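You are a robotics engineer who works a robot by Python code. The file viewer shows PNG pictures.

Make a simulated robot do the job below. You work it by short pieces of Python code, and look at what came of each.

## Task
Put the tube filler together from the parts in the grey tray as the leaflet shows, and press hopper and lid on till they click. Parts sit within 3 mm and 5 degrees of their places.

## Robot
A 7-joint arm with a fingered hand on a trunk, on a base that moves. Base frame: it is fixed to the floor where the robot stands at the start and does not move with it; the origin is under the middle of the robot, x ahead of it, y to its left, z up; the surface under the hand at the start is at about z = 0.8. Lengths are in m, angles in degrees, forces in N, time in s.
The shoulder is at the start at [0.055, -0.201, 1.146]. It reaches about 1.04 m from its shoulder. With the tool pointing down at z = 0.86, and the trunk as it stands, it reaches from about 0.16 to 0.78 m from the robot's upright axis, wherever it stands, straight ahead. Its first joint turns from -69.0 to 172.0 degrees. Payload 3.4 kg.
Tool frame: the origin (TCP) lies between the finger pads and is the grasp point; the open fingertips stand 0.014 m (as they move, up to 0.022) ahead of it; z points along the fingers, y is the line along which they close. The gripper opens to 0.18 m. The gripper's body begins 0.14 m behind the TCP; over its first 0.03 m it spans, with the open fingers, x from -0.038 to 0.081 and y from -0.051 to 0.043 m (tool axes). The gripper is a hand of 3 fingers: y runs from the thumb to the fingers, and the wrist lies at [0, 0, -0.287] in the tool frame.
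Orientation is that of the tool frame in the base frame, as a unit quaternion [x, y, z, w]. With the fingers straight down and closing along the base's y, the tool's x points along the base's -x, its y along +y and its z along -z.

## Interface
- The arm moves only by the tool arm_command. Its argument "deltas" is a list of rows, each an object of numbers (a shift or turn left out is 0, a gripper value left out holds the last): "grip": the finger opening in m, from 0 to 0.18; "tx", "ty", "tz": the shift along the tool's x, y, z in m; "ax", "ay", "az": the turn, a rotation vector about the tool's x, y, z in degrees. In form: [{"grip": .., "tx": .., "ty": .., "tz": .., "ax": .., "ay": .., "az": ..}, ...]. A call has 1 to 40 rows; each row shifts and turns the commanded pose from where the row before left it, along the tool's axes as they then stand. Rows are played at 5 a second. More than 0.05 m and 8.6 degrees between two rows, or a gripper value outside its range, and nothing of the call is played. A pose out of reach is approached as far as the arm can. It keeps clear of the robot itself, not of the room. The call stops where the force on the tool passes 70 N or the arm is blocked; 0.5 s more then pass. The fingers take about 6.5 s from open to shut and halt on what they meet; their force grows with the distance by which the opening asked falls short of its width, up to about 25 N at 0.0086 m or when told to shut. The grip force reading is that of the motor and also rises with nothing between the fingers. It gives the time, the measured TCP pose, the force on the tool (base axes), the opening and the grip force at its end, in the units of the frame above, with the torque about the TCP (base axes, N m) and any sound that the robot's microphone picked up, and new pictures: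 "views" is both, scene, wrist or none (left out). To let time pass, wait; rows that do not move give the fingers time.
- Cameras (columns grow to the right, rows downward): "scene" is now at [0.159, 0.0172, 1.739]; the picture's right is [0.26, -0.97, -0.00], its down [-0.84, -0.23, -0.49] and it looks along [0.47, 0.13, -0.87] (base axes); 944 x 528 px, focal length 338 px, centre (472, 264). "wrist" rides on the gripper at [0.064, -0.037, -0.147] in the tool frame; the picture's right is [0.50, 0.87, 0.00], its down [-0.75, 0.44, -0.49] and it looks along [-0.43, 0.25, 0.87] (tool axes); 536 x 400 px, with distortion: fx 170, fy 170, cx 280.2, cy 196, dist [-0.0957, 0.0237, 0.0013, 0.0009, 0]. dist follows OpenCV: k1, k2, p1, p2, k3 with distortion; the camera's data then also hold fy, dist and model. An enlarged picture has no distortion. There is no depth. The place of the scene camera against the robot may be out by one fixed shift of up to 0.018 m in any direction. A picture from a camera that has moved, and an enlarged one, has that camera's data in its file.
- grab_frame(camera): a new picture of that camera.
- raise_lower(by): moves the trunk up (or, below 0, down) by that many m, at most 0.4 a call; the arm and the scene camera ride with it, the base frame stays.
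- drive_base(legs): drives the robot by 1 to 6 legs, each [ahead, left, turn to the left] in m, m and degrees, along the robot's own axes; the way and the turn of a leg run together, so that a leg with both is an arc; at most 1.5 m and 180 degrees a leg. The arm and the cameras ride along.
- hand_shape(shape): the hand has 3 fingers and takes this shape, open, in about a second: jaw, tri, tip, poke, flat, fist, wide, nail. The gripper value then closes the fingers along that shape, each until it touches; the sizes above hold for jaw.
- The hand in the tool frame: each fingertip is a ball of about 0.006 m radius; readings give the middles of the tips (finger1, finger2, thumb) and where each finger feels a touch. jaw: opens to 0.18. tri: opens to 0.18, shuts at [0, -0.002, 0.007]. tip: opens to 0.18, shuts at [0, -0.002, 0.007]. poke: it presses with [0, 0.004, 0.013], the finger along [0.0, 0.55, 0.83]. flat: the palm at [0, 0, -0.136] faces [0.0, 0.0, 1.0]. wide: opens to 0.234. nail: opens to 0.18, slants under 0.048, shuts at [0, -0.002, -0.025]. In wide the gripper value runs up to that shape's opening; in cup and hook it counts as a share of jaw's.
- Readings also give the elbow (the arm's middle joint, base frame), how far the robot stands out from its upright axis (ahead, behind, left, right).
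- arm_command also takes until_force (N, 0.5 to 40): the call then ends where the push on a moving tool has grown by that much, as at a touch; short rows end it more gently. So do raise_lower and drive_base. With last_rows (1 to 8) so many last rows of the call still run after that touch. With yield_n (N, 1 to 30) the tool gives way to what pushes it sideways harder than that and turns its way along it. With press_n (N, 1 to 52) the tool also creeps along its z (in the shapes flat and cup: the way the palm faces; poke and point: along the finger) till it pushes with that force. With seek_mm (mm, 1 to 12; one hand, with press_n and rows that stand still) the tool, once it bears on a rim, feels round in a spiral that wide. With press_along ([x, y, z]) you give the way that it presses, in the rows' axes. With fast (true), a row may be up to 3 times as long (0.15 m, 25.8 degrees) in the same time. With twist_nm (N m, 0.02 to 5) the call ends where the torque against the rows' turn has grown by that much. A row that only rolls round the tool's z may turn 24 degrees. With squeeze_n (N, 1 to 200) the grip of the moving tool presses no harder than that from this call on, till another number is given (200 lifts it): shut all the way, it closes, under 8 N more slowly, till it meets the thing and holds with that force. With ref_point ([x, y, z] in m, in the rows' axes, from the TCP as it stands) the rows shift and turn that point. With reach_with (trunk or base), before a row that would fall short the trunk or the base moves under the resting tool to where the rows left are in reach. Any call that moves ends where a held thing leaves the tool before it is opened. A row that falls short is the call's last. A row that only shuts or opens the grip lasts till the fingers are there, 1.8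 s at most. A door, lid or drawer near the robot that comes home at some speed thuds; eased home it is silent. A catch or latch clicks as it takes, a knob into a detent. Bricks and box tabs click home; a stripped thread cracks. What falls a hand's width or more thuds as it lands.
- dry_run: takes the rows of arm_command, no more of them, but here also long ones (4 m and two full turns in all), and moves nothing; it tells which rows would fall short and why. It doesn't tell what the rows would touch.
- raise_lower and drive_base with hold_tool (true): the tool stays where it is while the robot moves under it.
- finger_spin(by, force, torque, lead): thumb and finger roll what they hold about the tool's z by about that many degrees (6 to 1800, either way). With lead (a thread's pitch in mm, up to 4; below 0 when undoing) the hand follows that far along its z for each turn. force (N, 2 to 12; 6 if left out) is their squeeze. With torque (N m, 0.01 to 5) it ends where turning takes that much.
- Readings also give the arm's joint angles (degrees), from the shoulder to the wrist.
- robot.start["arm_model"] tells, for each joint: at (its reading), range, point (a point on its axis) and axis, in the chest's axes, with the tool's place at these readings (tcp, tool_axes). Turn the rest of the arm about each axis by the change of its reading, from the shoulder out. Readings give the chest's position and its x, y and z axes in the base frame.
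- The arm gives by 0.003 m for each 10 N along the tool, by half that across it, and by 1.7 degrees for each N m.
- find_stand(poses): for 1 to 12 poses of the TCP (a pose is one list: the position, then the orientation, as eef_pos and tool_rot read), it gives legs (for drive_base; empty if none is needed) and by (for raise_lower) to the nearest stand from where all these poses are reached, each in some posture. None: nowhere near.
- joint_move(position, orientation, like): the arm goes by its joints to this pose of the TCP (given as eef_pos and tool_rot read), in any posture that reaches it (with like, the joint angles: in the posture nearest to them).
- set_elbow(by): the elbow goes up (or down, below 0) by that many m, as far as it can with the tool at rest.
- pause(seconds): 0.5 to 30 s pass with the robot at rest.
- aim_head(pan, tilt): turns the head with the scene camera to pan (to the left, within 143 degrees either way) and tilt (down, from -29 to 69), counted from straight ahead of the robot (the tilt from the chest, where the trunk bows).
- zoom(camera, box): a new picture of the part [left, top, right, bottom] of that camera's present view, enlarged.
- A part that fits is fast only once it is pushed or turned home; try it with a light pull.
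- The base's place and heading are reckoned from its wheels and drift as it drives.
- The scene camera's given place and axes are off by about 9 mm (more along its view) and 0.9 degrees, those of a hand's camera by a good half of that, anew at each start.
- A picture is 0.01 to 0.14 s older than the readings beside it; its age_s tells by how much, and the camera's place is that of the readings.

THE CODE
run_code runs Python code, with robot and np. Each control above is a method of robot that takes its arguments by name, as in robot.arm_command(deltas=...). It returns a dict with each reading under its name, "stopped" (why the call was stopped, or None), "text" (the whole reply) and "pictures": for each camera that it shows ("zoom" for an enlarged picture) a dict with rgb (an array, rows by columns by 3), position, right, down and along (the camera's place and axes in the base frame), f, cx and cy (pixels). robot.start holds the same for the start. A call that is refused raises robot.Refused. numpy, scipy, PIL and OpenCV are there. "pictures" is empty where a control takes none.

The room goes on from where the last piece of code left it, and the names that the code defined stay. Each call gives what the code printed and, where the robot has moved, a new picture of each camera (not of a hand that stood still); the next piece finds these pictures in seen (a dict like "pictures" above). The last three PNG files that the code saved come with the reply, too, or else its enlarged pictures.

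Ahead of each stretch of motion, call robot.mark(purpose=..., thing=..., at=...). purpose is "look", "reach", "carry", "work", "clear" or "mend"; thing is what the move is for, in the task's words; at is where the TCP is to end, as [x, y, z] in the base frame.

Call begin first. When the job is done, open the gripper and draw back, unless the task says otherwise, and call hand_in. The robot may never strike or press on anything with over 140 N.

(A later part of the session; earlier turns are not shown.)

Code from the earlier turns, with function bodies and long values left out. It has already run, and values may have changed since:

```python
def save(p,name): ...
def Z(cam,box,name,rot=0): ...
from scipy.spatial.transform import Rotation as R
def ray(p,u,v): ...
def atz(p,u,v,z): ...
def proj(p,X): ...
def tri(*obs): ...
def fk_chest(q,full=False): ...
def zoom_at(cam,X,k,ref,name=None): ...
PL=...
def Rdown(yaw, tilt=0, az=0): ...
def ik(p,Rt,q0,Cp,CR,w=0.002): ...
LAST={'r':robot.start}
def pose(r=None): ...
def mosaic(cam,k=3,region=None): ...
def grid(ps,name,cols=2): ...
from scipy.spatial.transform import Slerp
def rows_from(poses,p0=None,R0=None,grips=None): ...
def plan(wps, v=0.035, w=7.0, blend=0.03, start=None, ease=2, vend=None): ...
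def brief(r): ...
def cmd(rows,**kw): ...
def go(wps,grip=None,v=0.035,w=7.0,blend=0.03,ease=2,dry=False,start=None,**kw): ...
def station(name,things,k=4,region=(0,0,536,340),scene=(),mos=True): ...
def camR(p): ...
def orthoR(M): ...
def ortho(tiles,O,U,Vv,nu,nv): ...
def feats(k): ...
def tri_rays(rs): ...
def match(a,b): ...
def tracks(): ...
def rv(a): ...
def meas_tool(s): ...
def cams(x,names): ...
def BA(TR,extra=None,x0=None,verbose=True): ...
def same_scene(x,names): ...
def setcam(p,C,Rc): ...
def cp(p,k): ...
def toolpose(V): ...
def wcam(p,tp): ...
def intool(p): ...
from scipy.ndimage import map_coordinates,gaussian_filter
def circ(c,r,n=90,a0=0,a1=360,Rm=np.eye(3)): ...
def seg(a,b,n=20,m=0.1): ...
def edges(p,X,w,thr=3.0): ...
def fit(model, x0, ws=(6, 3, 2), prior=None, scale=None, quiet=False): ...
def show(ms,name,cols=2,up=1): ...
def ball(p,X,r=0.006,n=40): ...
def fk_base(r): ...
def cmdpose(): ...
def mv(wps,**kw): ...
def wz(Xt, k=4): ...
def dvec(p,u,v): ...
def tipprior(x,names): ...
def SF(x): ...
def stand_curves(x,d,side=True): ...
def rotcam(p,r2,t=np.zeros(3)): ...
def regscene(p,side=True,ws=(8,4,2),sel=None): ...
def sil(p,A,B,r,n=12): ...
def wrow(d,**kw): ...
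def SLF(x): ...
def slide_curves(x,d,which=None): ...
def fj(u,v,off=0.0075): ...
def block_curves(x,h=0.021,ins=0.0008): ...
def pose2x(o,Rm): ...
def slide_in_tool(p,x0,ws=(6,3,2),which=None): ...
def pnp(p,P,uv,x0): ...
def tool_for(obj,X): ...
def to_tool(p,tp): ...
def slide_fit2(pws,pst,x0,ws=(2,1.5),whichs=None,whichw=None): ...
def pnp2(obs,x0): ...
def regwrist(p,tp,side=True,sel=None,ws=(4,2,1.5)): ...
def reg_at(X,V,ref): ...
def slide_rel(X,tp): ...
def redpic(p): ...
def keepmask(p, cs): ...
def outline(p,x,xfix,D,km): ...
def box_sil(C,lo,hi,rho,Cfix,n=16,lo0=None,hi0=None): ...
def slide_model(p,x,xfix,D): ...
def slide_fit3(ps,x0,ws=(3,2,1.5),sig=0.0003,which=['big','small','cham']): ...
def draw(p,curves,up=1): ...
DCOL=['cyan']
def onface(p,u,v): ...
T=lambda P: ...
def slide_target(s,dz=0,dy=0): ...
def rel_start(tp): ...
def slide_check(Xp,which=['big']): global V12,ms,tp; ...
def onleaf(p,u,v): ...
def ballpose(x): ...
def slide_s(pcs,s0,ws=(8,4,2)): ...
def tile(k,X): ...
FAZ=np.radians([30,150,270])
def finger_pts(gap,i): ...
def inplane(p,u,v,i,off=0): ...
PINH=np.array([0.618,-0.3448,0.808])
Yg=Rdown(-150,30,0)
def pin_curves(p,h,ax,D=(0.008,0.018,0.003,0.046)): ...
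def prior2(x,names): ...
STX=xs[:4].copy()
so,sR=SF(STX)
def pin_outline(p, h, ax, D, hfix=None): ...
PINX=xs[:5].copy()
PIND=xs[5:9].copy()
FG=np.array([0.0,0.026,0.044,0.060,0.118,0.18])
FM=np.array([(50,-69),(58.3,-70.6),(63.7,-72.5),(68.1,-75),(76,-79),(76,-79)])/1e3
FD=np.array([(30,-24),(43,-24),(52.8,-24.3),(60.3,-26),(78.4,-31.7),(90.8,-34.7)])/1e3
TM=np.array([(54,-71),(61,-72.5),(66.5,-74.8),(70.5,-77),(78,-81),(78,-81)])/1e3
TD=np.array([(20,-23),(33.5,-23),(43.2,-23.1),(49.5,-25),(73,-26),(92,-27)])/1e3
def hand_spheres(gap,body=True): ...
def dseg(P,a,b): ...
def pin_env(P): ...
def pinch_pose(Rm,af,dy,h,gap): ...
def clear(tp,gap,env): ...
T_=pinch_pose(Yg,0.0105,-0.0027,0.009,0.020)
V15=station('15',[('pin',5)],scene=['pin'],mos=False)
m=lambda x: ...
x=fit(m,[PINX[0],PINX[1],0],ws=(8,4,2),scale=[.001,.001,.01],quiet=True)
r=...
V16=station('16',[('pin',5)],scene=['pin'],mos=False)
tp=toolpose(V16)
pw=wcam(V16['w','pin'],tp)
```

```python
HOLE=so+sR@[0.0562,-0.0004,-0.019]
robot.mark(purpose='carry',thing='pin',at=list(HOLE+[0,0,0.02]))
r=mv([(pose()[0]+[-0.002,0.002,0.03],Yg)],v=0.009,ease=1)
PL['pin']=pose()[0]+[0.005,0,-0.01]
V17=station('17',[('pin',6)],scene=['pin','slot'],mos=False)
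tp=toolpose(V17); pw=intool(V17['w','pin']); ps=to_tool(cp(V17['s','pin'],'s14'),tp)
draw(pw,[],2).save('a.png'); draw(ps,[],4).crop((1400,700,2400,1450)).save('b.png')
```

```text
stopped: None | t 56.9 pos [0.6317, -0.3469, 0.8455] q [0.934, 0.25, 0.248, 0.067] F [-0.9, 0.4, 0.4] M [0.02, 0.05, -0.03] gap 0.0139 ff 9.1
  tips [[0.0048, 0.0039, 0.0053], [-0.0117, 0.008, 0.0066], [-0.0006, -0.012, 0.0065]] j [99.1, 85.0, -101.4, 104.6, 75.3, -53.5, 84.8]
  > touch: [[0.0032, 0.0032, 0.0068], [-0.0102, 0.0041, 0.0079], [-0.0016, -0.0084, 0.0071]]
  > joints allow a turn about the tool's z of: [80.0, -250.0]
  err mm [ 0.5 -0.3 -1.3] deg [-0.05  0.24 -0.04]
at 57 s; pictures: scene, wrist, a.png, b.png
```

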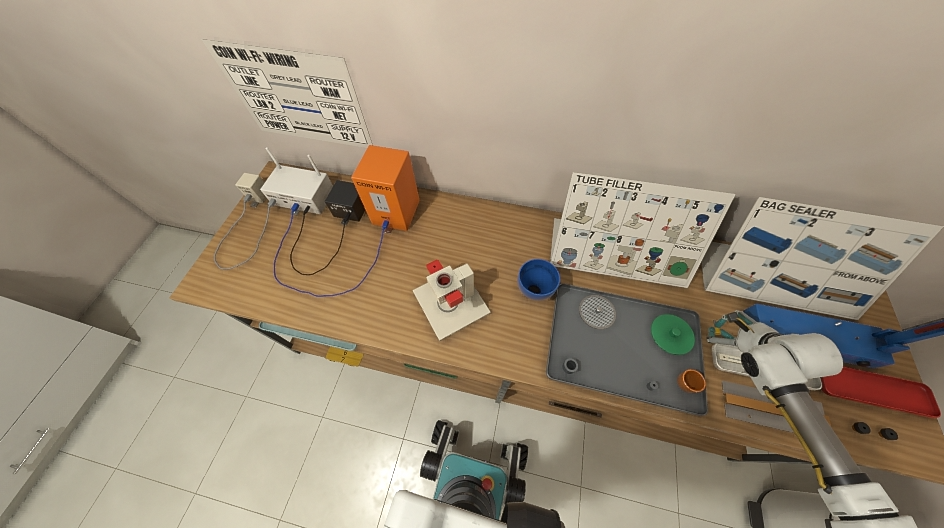

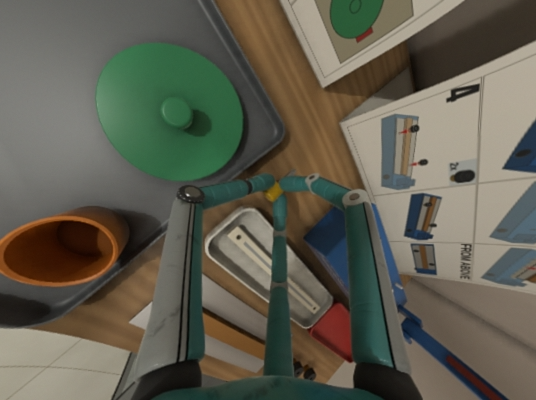

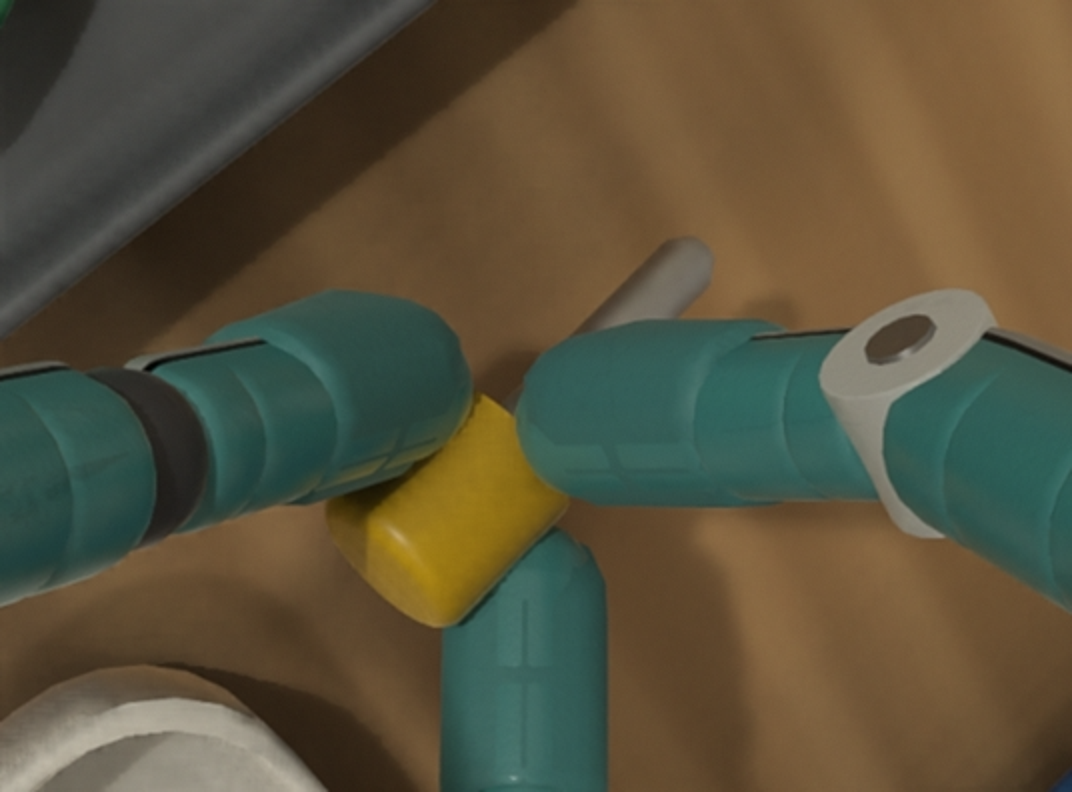

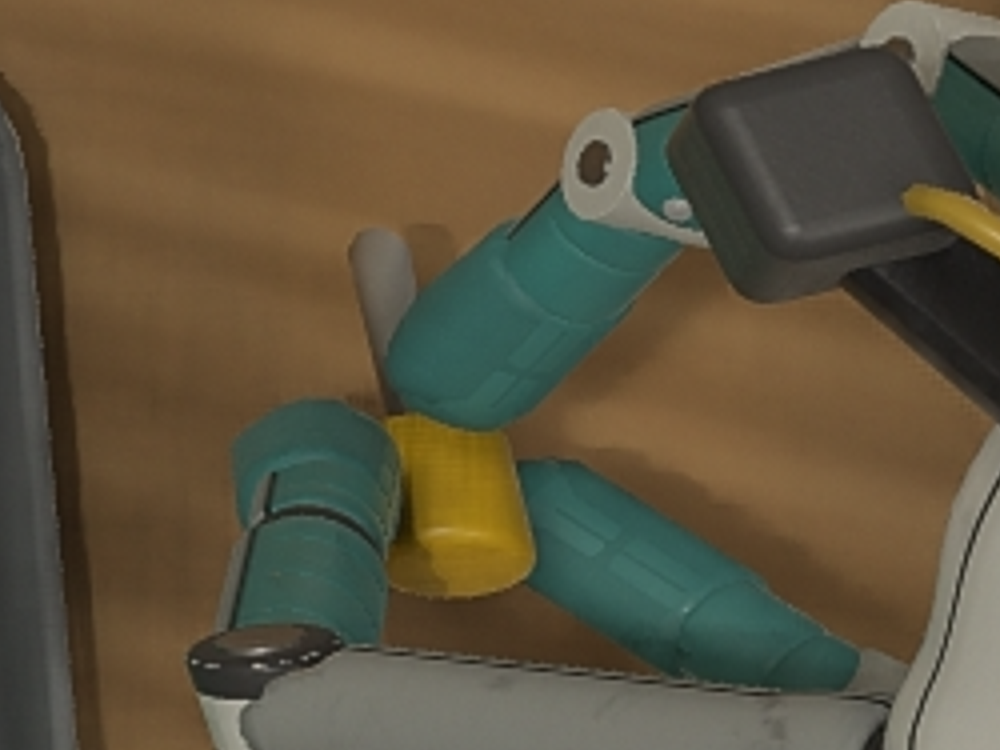

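```python
h,e1=tri((pw,393/2,562/2),(ps,(1400+462)/4,(700+560)/4)); t,e2=tri((pw,701/2,248/2),(ps,(1400+378)/4,(700+238)/4)); print(h,t,np.linalg.norm(t-h),e1,e2)
def pin_fit(pcs,h,ax,ws=(4,2,1.5),sig=0.0005,use=None):
    for p in pcs: edges(p,circ([0,0,0.01],0.02),2)
    ax=ax/np.linalg.norm(ax); b=np.cross(ax,[0.3,1,0]); b/=np.linalg.norm(b); c=np.cross(ax,b); fr=[bool((p['position']-h)@ax>0) for p in pcs]
    A=lambda x:(ax+b*x[3]+c*x[4])/np.linalg.norm(ax+b*x[3]+c*x[4])
    def vis(p,X,ctr):
        a=p['rgb'].astype(float); teal=(a[...,1]>a[...,0]*1.2).astype(float); uv=proj(p,X); cc=proj(p,ctr); d=cc-uv; d/=np.linalg.norm(d,axis=1)[:,None]; s=uv+d*3.5
        return map_coordinates(teal,[s[:,1],s[:,0]],order=0)<0.5
    km=[[vis(p,X,h+np.clip((X-h)@ax,0.006,0.04)[:,None]*ax) for X in pin_outline(p,h,ax,PIND,f)] for p,f in zip(pcs,fr)]
    m=lambda x:[(z,X[k]) for p,f,ks in zip(pcs,fr,km) for z in [rotcam(p,x[5:7]) if p['rgb'].shape[1]>900 else p] for X,k in zip(pin_outline(z,h+x[:3],A(x),PIND,f),ks) if k.sum()>=3]
    x=fit(m,np.zeros(7),ws=ws,scale=[.001]*3+[.01]*2+[.001]*2,prior=lambda x:x/np.array([.003]*3+[.1]*2+[sig]*2),quiet=True); print('scene extra',x[5:]*1e3)
    return h+x[:3],A(x),m(x)
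PH,PA,ms=pin_fit([pw,ps],h,t-h); print(PH,PA,'angle to z',np.degrees(np.arccos(PA[2])))
for tt in r['fingertips']: v=np.array(tt)-PH; print('a',v@PA,'rad',np.linalg.norm(np.cross(v,PA)))
def dbox(P,lo,hi):
    q=np.maximum(np.array(lo)-P,P-np.array(hi)); return np.linalg.norm(np.maximum(q,0),axis=1)+np.minimum(q.max(1),0)
def dcyl(P,c,rad,z0,z1):
    q=np.stack([np.hypot(P[:,0]-c[0],P[:,1]-c[1])-rad,np.maximum(z0-P[:,2],P[:,2]-z1)],1); return np.linalg.norm(np.maximum(q,0),axis=1)+np.minimum(q.max(1),0)
def stand_env(P):
    Q=(P-so)@sR
    return dict(head=dbox(Q,[-.035,-.035,-.055],[.035,.035,-.0104]),col=dbox(Q,[-.018,-.082,-.155],[.018,-.035,-.0104]),collar=dcyl(Q,[0,0],.021,-.01,0),slide=np.minimum(dbox(Q,[-.069,-.019,-.032],[.074,.019,-.019]),dbox(Q,[-.069,-.019,-.032],[-.047,.019,.004])))
def pin_pose(tip,azi,PH,PA):
    z=np.array([0,0,1.]); u=z-PA*(z@PA); u/=np.linalg.norm(u); Ft=np.stack([PA,u,np.cross(PA,u)],1)
    a=np.array([0,0,-1.]); w=np.array([np.cos(np.radians(azi)),np.sin(np.radians(azi)),0]); Rm=np.stack([a,w,np.cross(a,w)],1)@Ft.T
    return np.array(tip)-Rm@(PH+PA*PIND[3]),Rm
for azi in (100,110,120,130,140):
    for dep in (0.006,0.012):
        print(azi,dep,clear(pin_pose(HOLE-[0,0,dep],azi,PH,PA),[0.003,0.018,0.015],stand_env),'open',clear(pin_pose(HOLE-[0,0,dep],azi,PH,PA),0.024,stand_env))
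show([z for z in ms if z[0]['rgb'].shape[1]<900],'a.png',1,2)
```

```text
[-0.0116 -0.0057 -0.0008] [0.0188 0.0084 0.0244] 0.04191786799515735 [0.0003, 0.0003] [0.0001, 0.0001]
scene extra [ 0.2474 -0.075 ]
[-0.0133 -0.0055  0.0018] [0.7206 0.3456 0.6011] angle to z 53.04917608648913
a 0.018422569387524068 rad 0.009443421071117602
a 0.008731889746260005 rad 0.011449672951055496
a 0.009757756243831139 rad 0.01148122120118971
100 0.006 {'head': (1.0, 0), 'col': (3.4, 0), 'collar': (17.2, 0), 'slide': (7.5, 0)} open {'head': (-7.2, 0), 'col': (-5.5, 0), 'collar': (16.2, 0), 'slide': (-0.8, 0)}
100 0.012 {'head': (-4.8, 0), 'col': (-2.5, 0), 'collar': (15.7, 1), 'slide': (1.5, 0)} open {'head': (-9.5, 0), 'col': (-9.9, 0), 'collar': (15.8, 1), 'slide': (-6.8, 0)}
110 0.006 {'head': (1.9, 0), 'col': (6.7, 0), 'collar': (18.3, 1), 'slide': (7.5, 0)} open {'head': (-4.1, 0), 'col': (-0.7, 0), 'collar': (18.1, 1), 'slide': (-0.7, 0)}
110 0.012 {'head': (-2.9, 0), 'col': (1.1, 0), 'collar': (14.4, 1), 'slide': (1.5, 0)} open {'head': (-4.1, 0), 'col': (-5.7, 0), 'collar': (14.2, 1), 'slide': (-6.1, 0)}
120 0.006 {'head': (6.3, 0), 'col': (13.0, 0), 'collar': (17.5, 1), 'slide': (7.5, 0)} open {'head': (3.0, 0), 'col': (7.8, 0), 'collar': (17.0, 1), 'slide': (-0.3, 0)}
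120 0.012 {'head': (3.7, 0), 'col': (8.6, 0), 'collar': (13.8, 1), 'slide': (1.5, 0)} open {'head': (3.0, 0), 'col': (4.7, 0), 'collar': (13.1, 1), 'slide': (-5.4, 0)}
130 0.006 {'head': (11.8, 0), 'col': (24.0, 0), 'collar': (17.2, 1), 'slide': (7.5, 0)} open {'head': (9.2, 0), 'col': (20.9, 0), 'collar': (16.4, 1), 'slide': (0.1, 0)}
130 0.012 {'head': (10.5, 0), 'col': (21.5, 0), 'collar': (13.7, 1), 'slide': (1.5, 0)} open {'head': (9.2, 0), 'col': (19.5, 0), 'collar': (12.4, 1), 'slide': (-5.4, 0)}
140 0.006 {'head': (15.7, 0), 'col': (33.6, 0), 'collar': (17.4, 1), 'slide': (7.5, 0)} open {'head': (14.5, 0), 'col': (32.0, 0), 'collar': (16.5, 1), 'slide': (0.1, 0)}
140 0.012 {'head': (12.1, 1), 'col': (33.0, 0), 'collar': (14.0, 1), 'slide': (1.5, 0)} open {'head': (12.2, 1), 'col': (32.0, 0), 'collar': (12.5, 1), 'slide': (-5.4, 0)}
a.png cell 1072 792
at 57 s; pictures: a.png
```

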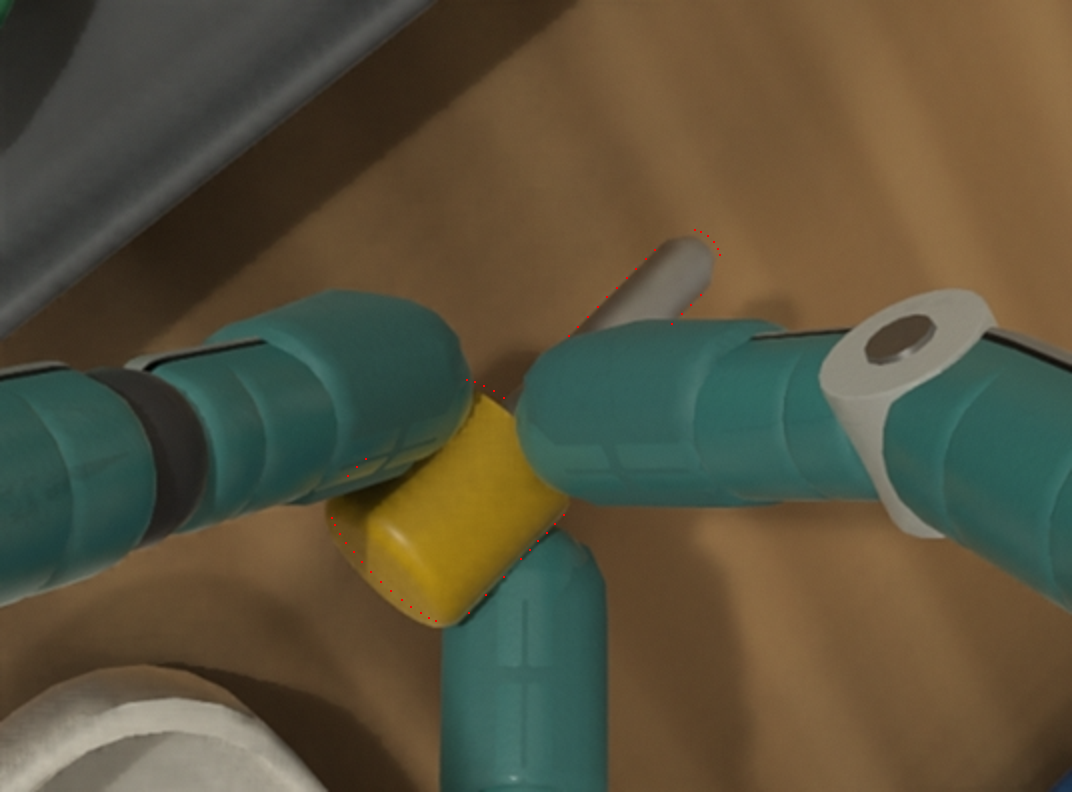

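```python
PH=(PH+h)/2; PA=(t-h)/np.linalg.norm(t-h); PA=PA+np.array([0,0,0.02]); PA/=np.linalg.norm(PA)
AZI=125
B=pin_pose(HOLE+[0,0,0.012],AZI,PH,PA); A=pin_pose(HOLE+[0.015,-0.04,0.06],AZI-6,PH,PA)
c=cmdpose(); sl_=Slerp([0,1],R.from_matrix([c[1],A[1]]))
wps=[([0.60,-0.25,0.96],sl_(0.12).as_matrix()),([0.57,0.1,1.03],sl_(0.58).as_matrix()),A,B]
go(wps,start=c,v=0.038,w=7,blend=0.05,dry=True)
print(min(min(v[0] for v in clear(x,0.014,stand_env).values()) for x in plan(wps,0.01,2,0.05,start=c)))
r=go(wps,start=c,v=0.038,w=7,blend=0.05,ease=3)
PL['hole']=HOLE+[0,0,0.015]
V18=station('18',[('hole',6),('collar',2.5)],scene=['hole'],mos=False)
draw(V18['w','hole'],[],2).save('a.png'); draw(V18['s','hole'],[],2).save('b.png')
```

```text
25 every row is in reach
fingertips at the last pose, as now bent (base frame): [[0.569, 0.435, 0.984], [0.555, 0.436, 0.994], [0.575, 0.448, 0.993]]
17.6
stopped: None | t 62.7 pos [0.5704, 0.4352, 0.9928] q [0.868, -0.232, -0.337, -0.281] F [0.7, 0.0, 0.0] M [-0.02, -0.01, 0.03] gap 0.0136 ff 6.0
  tips [[0.0058, 0.0029, 0.0074], [-0.0116, 0.0073, 0.0068], [0.0005, -0.0133, 0.0067]] j [107.5, 6.7, -96.4, 63.1, 151.8, -73.9, 168.4]
  > touch: [[0.0033, 0.0022, 0.0068], [-0.01, 0.0042, 0.0073], [-0.0023, -0.0092, 0.007]]
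  > joints allow a turn about the tool's z of: [10.0, -360.0]
  err mm [0.  0.3 0.2] deg [-0.12  0.02  0.14]
at 63 s; pictures: scene, wrist, a.png, b.png
```

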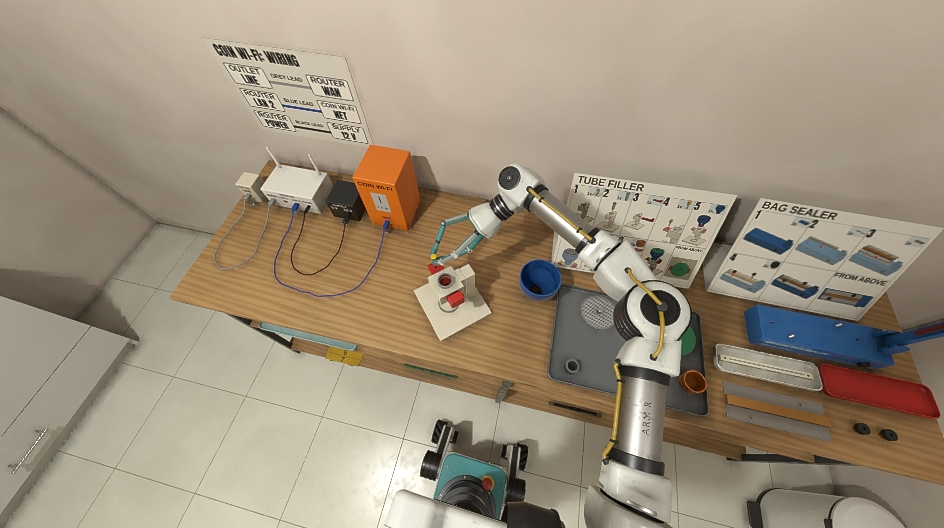

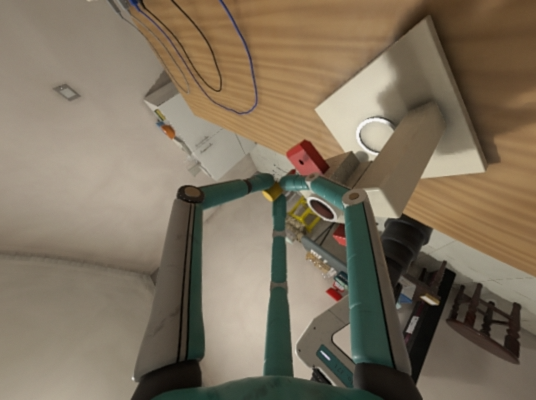

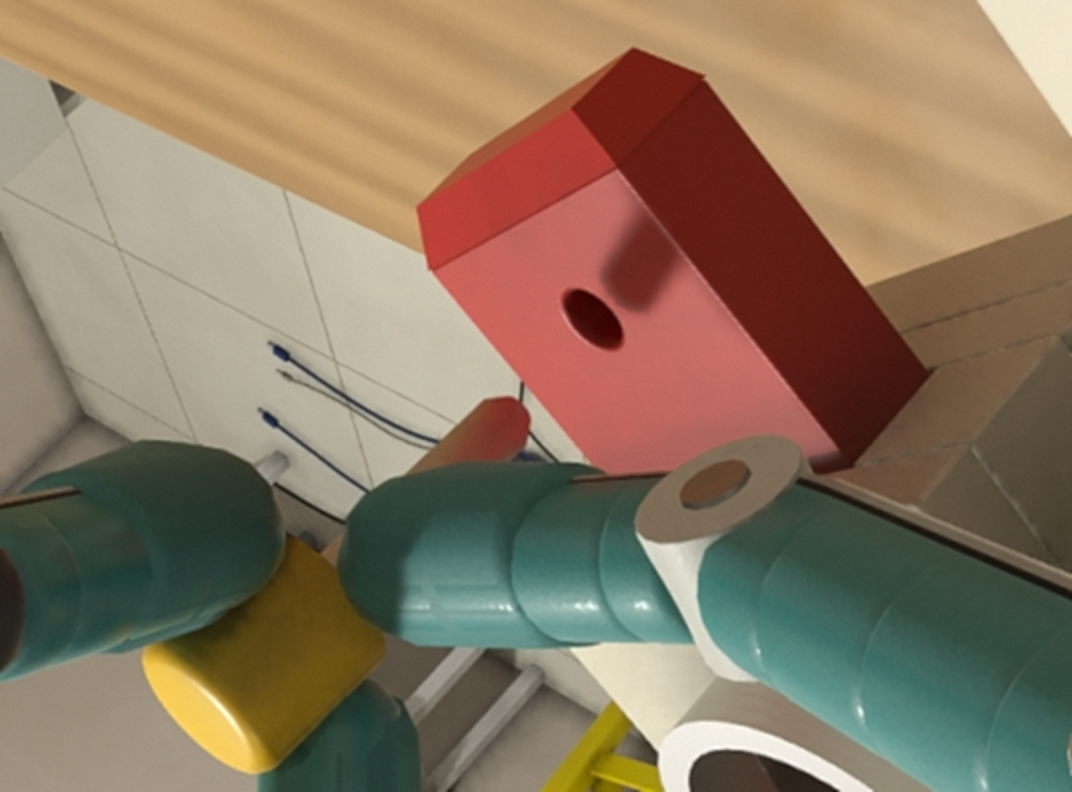

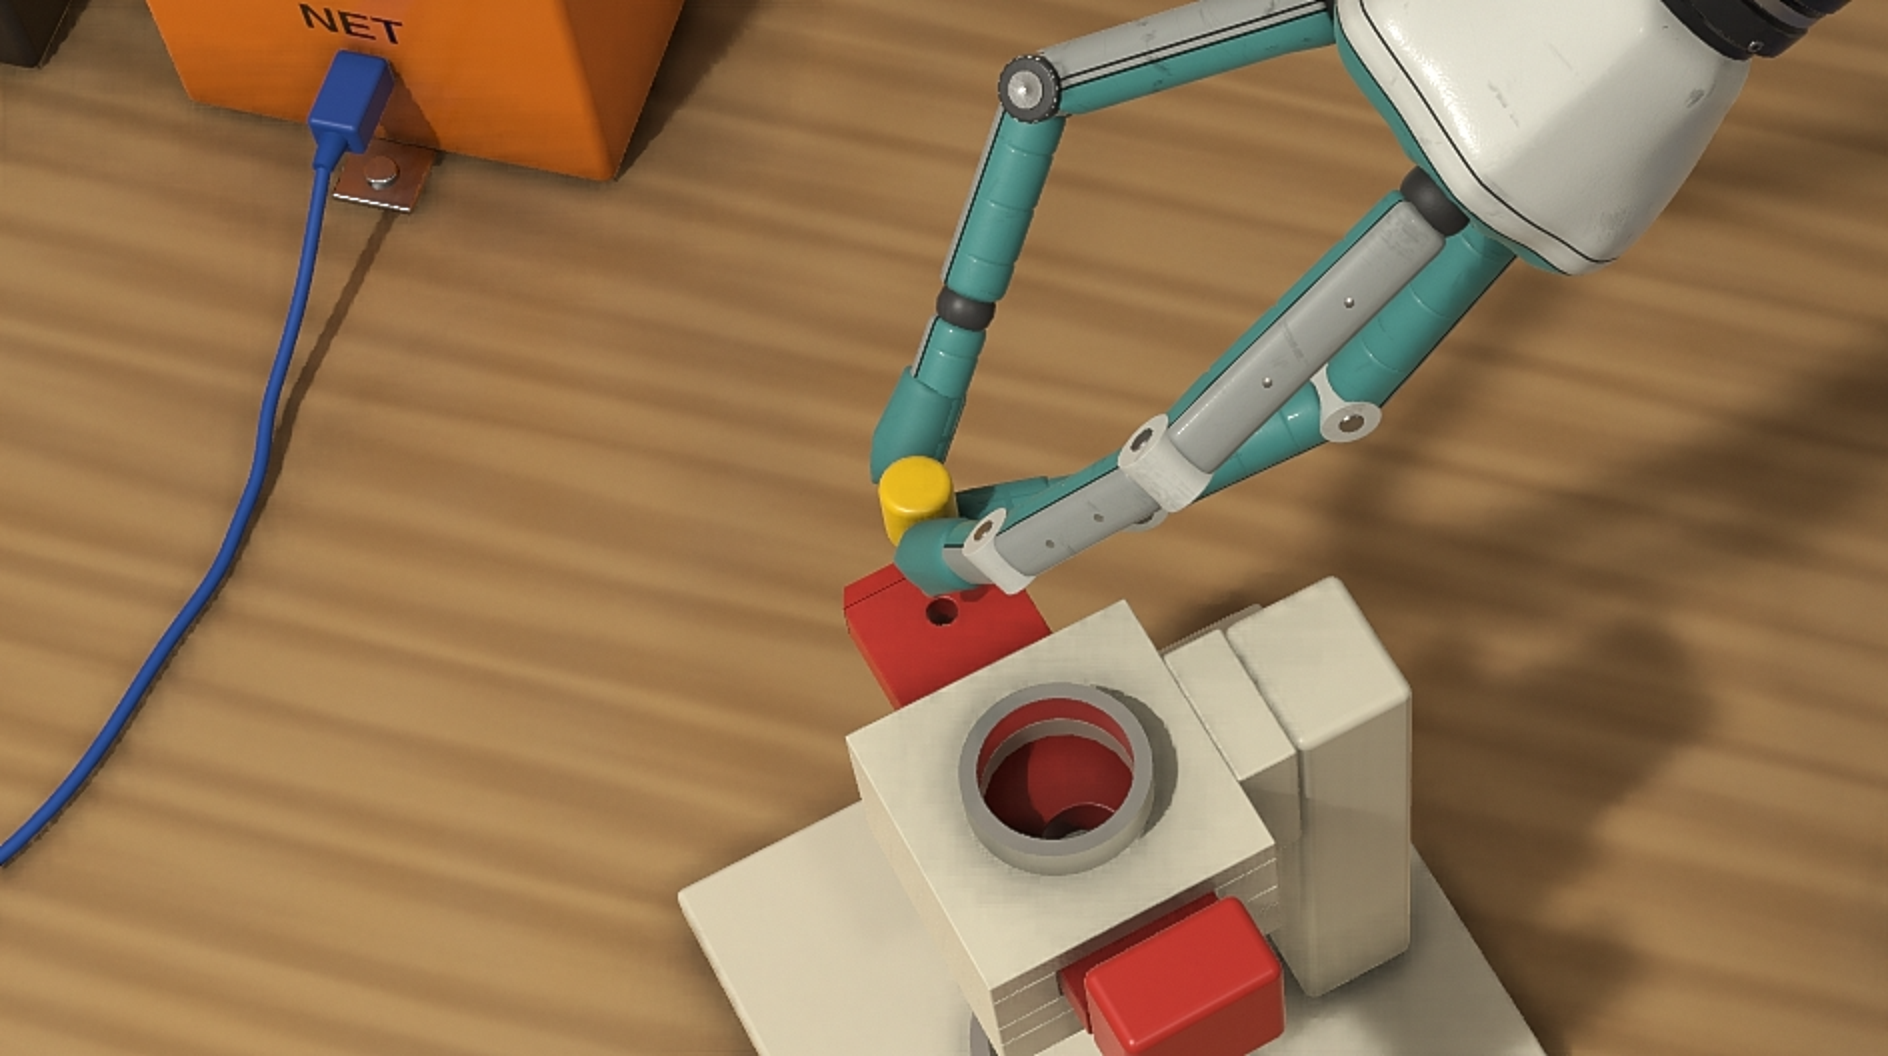

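```python
ps=regscene(V18['s','hole'],side=False); s,ms=slide_s([ps],0.012,ws=(3,2))
def slide_tip_curves(s):
    X=np.r_[so+sR@[-s[0],s[1],-0.019],STX[3],0,0]; o,Rm=SLF(X); T=lambda P:o+np.array(P)@Rm.T; hw=0.019
    return [T(circ([0.068,0,0],0.0036,40)),T(seg([0.08,-hw,0],[0.08,hw,0],30)),T(seg([0.048,-hw,0],[0.08,-hw,0],30)),T(seg([0.052,hw,0],[0.08,hw,0],30)),T(seg([0.048,-hw,-0.013],[0.08,-hw,-0.013],30))]
def reg_hole(V,s0):
    ps=regscene(V['s','hole'],side=False); tp0=toolpose(V); a=wcam(V['w','hole'],tp0); b=wcam(V['w','collar'],tp0)
    for z in (a,b,ps): edges(z,circ(so,0.02),2)
    T=lambda P:so+np.array(P)@sR.T
    extra=[circ(so,0.021),circ(so,0.017),T(seg([.035,-.035,-.0546],[.035,0.0,-.0546])),T(seg([.035,-.035,-.0546],[.035,-.035,-.0104])),circ(so-[0,0,0.1465],0.0323,40,20,200)]
    f=lambda x:(tp0[0]+x[:3],rv(x[3:6])@tp0[1])
    def m(x):
        A=wcam(a,f(x));B=wcam(b,f(x)); cs=slide_tip_curves(x[6:8])
        return [(A,c) for c in cs]+[(B,c) for c in extra[:4]]+[(ps,c) for c in cs[:3]]
    x=fit(m,np.r_[np.zeros(6),s0],ws=(8,4,2,1.5),prior=lambda x:x[:6]/np.array([.0007]*3+[.002]*3),quiet=True); print('reg',x*1e3)
    return f(x),wcam(a,f(x)),ps,x[6:8],m(x)
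tp,pw,ps,s,ms=reg_hole(V18,s); HOLE=so+sR@[0.068-s[0],s[1],-0.019]; print('hole',HOLE,tri((pw,593/2,319/2),(ps,941/2,611/2)))
h,e=tri((pw,200/2,710/2),(ps,915/2,487/2)); print('head top',(h-HOLE)*1e3,e)
# light direction from the shadow of the column's and head's corners
o,d=ray(pw,517/2,408/2)
sh=atz(pw,622/2,297/2,HOLE[2]); print('shadow tip',(sh-HOLE)*1e3)
for z in (0.012,0.013,0.014,0.015,0.016):
    t=atz(pw,517/2,408/2,HOLE[2]+z); print(((t-HOLE)*1e3).round(1),'len',round(np.linalg.norm(t-h)*1e3,1),'light',((sh-t)/z).round(2))
DCOL[0]='cyan'; show(ms,'a.png',2)
```

```text
scene rot [ 0.7849 -1.1277]
slide s,dy [10.8495 -0.6082]
scene rot [ 0.7849 -1.1277]
reg [ 0.8534 -0.2975  0.1996  3.245  -0.0929 -0.1613 10.9258  0.8367]
hole [0.565  0.4434 0.9472] (array([0.5651, 0.4437, 0.9471]), [0.0001, 0.0001])
head top [ 0.4398  0.7925 55.4337] [0.0003, 0.0003]
shadow tip [ 5.5011 -3.8672  0.    ]
[-1.1  0.1 12. ] len 43.5 light [ 0.55 -0.33 -1.  ]
[ 0.6 -0.9 13. ] len 42.5 light [ 0.38 -0.23 -1.  ]
[ 2.2 -2.  14. ] len 41.6 light [ 0.23 -0.14 -1.  ]
[ 3.9 -3.  15. ] len 40.8 light [ 0.11 -0.06 -1.  ]
[ 5.5 -4.  16. ] len 40.0 light [-0.    0.01 -1.  ]
a.png cell 944 528
at 63 s; pictures: a.png
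```

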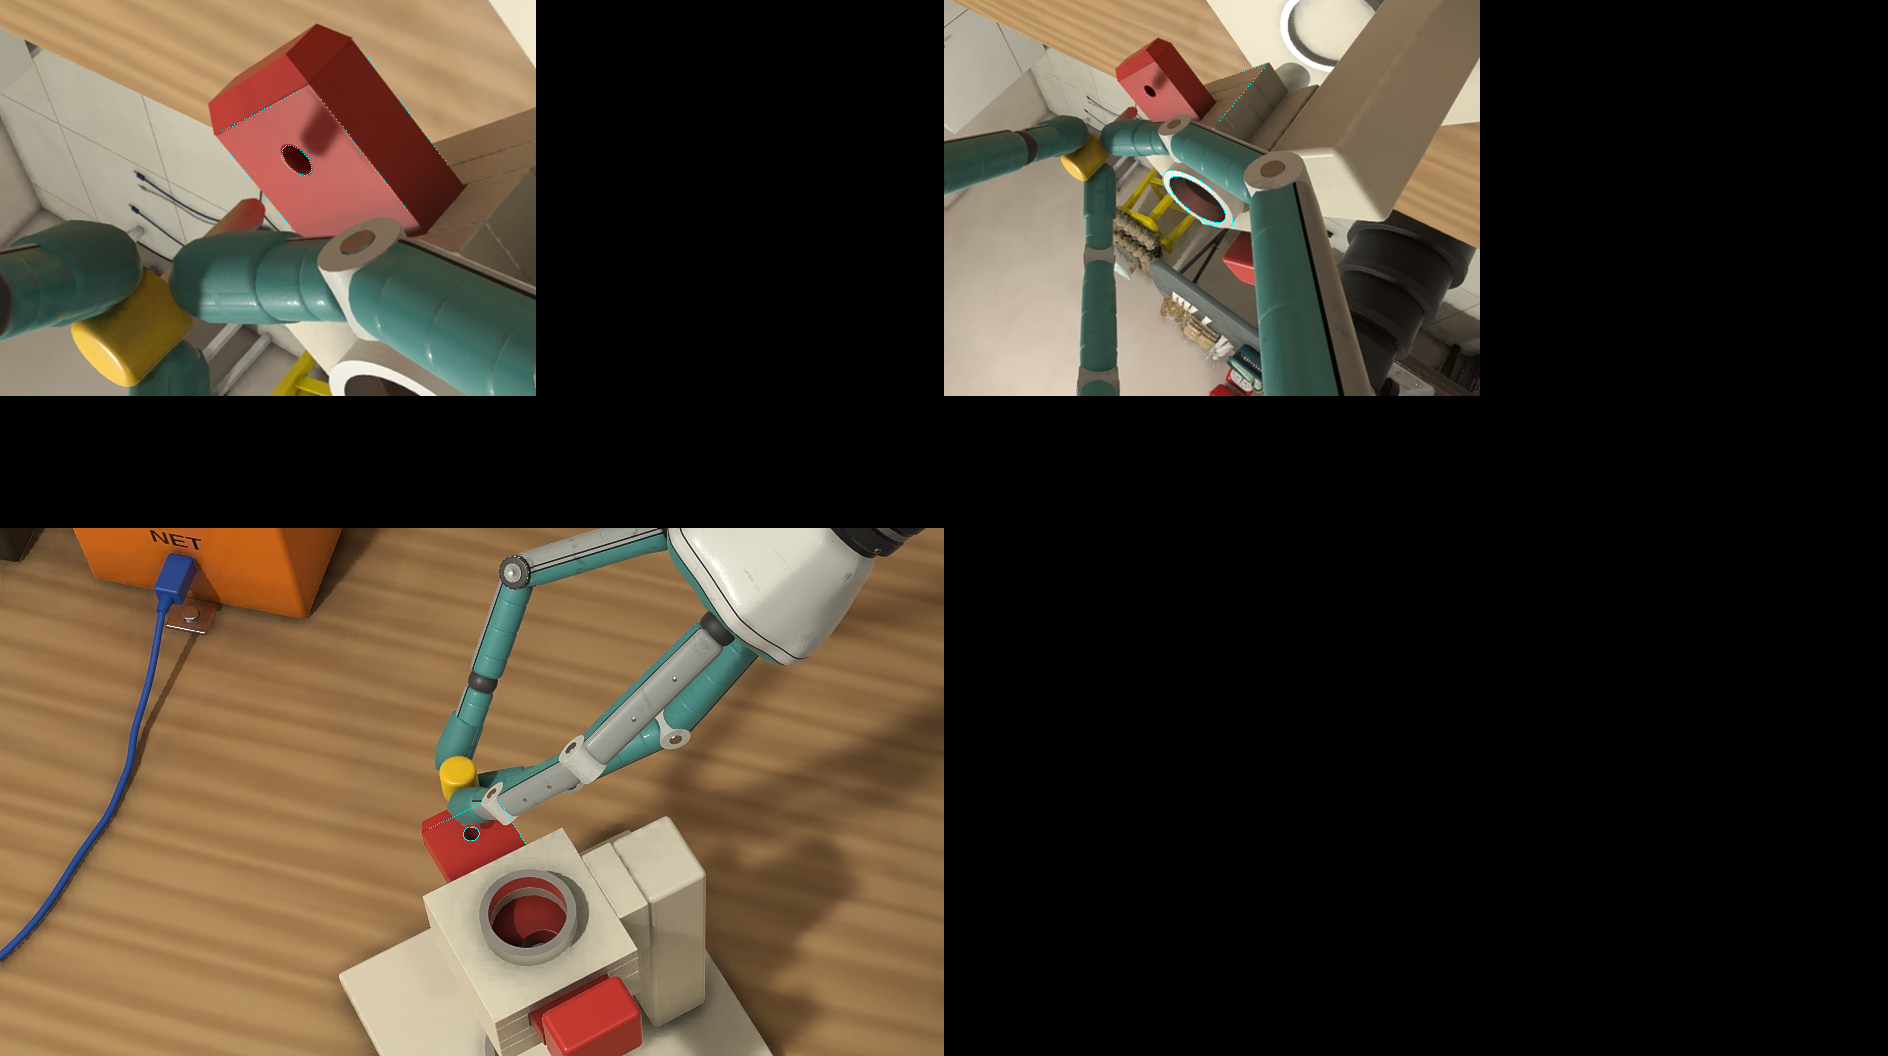

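```python
x=fit(lambda x:[(ps,circ(so+[x[0],x[1],-0.0104],0.021,30,-95,15))],[0.005,-0.003],ws=(3,2)); LIGHT=x/0.0104; print('light',LIGHT)
t=atz(pw,517/2,408/2,HOLE[2]+0.0122)
PH=tp[1].T@(h-tp[0]); PA=tp[1].T@(t-h); PIND[3]=np.linalg.norm(PA); PA/=PIND[3]
c=cmdpose(); print('cmd-true',(c[0]-tp[0])*1e3)
d=HOLE+[0,0,0.0025]-t; print(d*1e3)
old=LAST['cmd']; print('oldcmd-true',(old[0]-tp[0])*1e3)
r=go([(old[0]+d,old[1])],start=c,v=0.003,ease=1,until_force=2.5)
PL['hole']=HOLE+[0,0,0.015]
V19=station('19',[('hole',6),('collar',2.5)],scene=['hole'],mos=False)
tp,pw,ps,s,ms=reg_hole(V19,s); HOLE=so+sR@[0.068-s[0],s[1],-0.019]
hh=tp[0]+tp[1]@PH; aa=tp[1]@PA; print('tip-hole',(hh+aa*PIND[3]-HOLE)*1e3,'head',(hh-HOLE)*1e3)
tt=hh+aa*PIND[3]; foot=np.r_[tt[:2],HOLE[2]]
draw(pw,pin_outline(pw,hh,aa,PIND)+[circ(foot,0.003,30),circ(foot+np.r_[LIGHT*(tt[2]-HOLE[2]),0],0.002,12)],2).save('a.png'); draw(ps,[circ(hh,0.008,40)],4).crop((1400,700,2400,1450)).save('b.png')
```

```text
med px [0.0]
light [ 0.5574 -0.3473]
cmd-true [-1.4352 -0.1662  0.2214]
[ 0.7482  0.1247 -9.7   ]
oldcmd-true [-1.1478 -0.4553 -0.0905]
stopped: None | t 64.3 pos [0.571, 0.4346, 0.9825] q [0.868, -0.232, -0.337, -0.281] F [-0.4, -0.3, -0.5] M [0.0, -0.02, -0.02] gap 0.0136 ff 7.0
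  tips [[0.0058, 0.0029, 0.0074], [-0.0116, 0.0073, 0.0068], [0.0005, -0.0133, 0.0067]] j [106.7, 6.8, -96.6, 63.4, 151.2, -73.4, 168.0]
  > touch: [[0.0026, 0.0014, 0.0073], [-0.0096, 0.0046, 0.0074], [-0.0018, -0.0089, 0.0069]]
  > joints allow a turn about the tool's z of: [10.0, -360.0]
  err mm [-0.1 -0.4 -0.4] deg [-0.12  0.02  0.14]
scene rot [ 0.7548 -0.9167]
reg [ 0.9244 -0.08   -0.209   2.5009 -1.3043 -0.7406 10.9703  0.9446]
tip-hole [-0.5991 -0.9692  2.295 ] head [ 0.5671 -0.0068 45.5283]
at 64 s; pictures: scene, wrist, a.png, b.png
```

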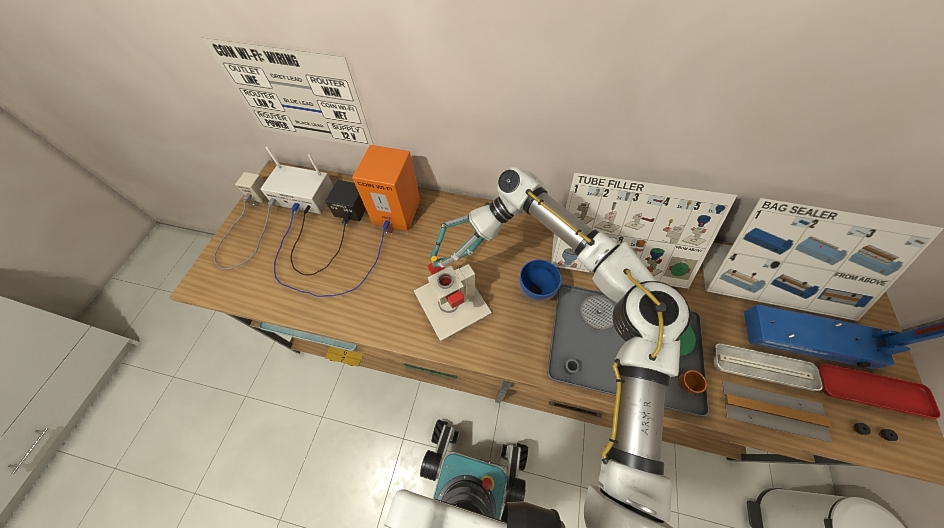

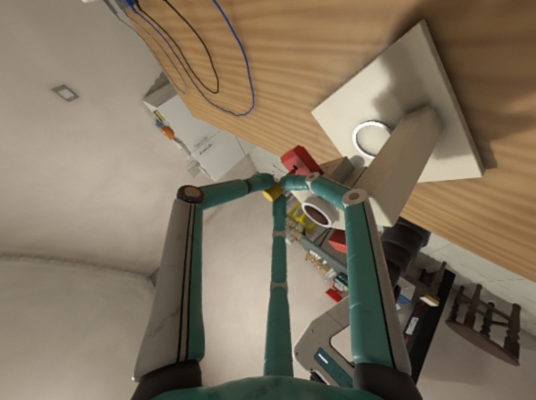

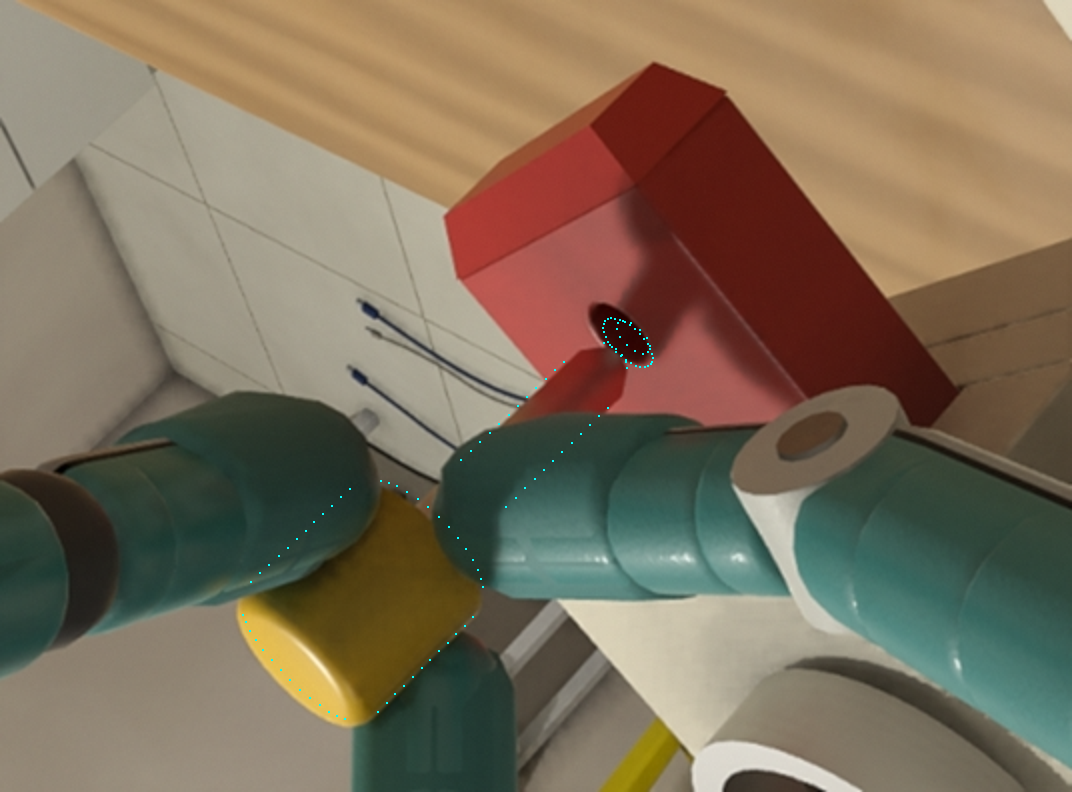

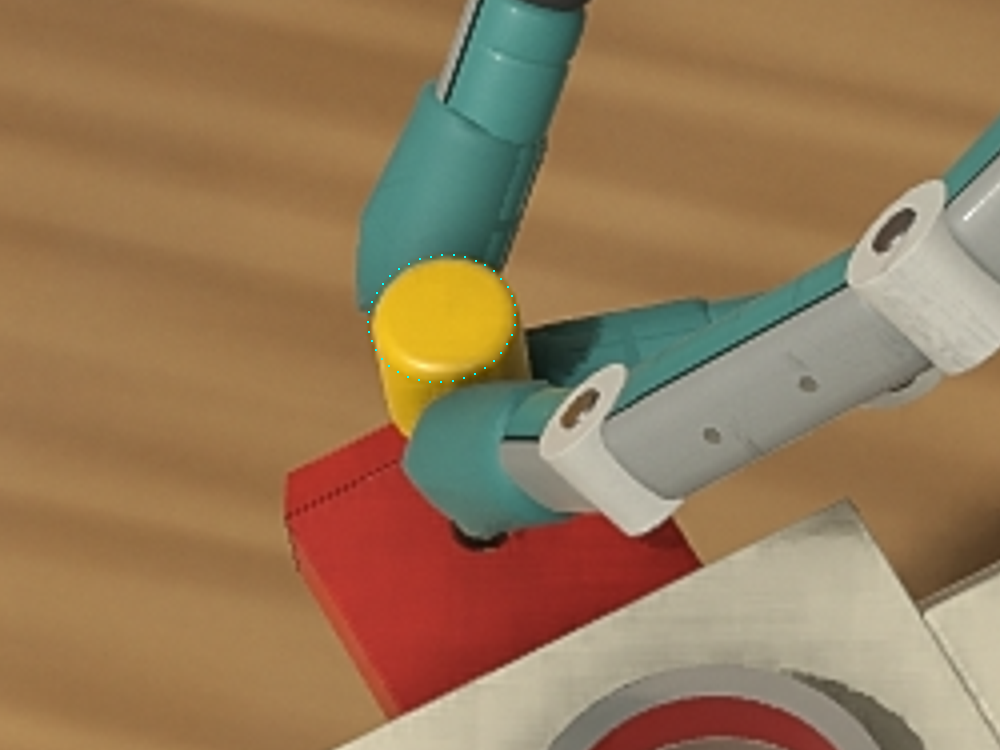

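```python
old=LAST['cmd']; c=cmdpose()
d=np.array([0.0008,0.0011,0])
r=go([(old[0]+d+[0,0,-0.001],old[1]),(old[0]+d*0.8+[0,0,-0.0135],old[1])],start=c,v=0.0017,ease=0,blend=0.0005,until_force=2.5)
PL['hole']=HOLE+[0,0,0.012]
V20=station('20',[('hole',6),('collar',2.5)],scene=['hole'],mos=False)
tp,pw,ps,s,ms=reg_hole(V20,s); HOLE=so+sR@[0.068-s[0],s[1],-0.019]
hh=tp[0]+tp[1]@PH; aa=tp[1]@PA; print('tip-hole',(hh+aa*PIND[3]-HOLE)*1e3,'head',(hh-HOLE)*1e3)
draw(pw,pin_outline(pw,hh,aa,PIND)+[circ(HOLE,0.0035,30)],2).save('a.png'); draw(ps,[circ(hh,0.008,40)],4).crop((1400,700,2400,1450)).save('b.png')
```

```text
stopped: None | t 66.6 pos [0.5718, 0.4361, 0.9703] q [0.868, -0.232, -0.337, -0.281] F [-0.7, 0.5, 0.3] M [0.01, -0.03, 0.03] gap 0.0143 ff 5.7
  tips [[0.0067, 0.004, 0.0063], [-0.0116, 0.0073, 0.0068], [0.0005, -0.0133, 0.0067]] j [105.5, 6.5, -96.7, 63.0, 150.5, -73.0, 167.3]
  > touch: [[0.0029, 0.002, 0.0067], [-0.0097, 0.0045, 0.0071], [-0.0015, -0.0088, 0.007]]
  > joints allow a turn about the tool's z of: [10.0, -360.0]
  err mm [0.  0.2 0.9] deg [-0.12  0.02  0.14]
scene rot [ 0.7954 -0.9757]
reg [-0.1227  0.1593 -0.2969  0.1263 -0.2765 -1.1396 11.0526  1.0395]
tip-hole [  0.6264   0.3524 -11.4815] head [ 1.849   1.398  31.7484]
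at 67 s; pictures: scene, wrist, a.png, b.png
```

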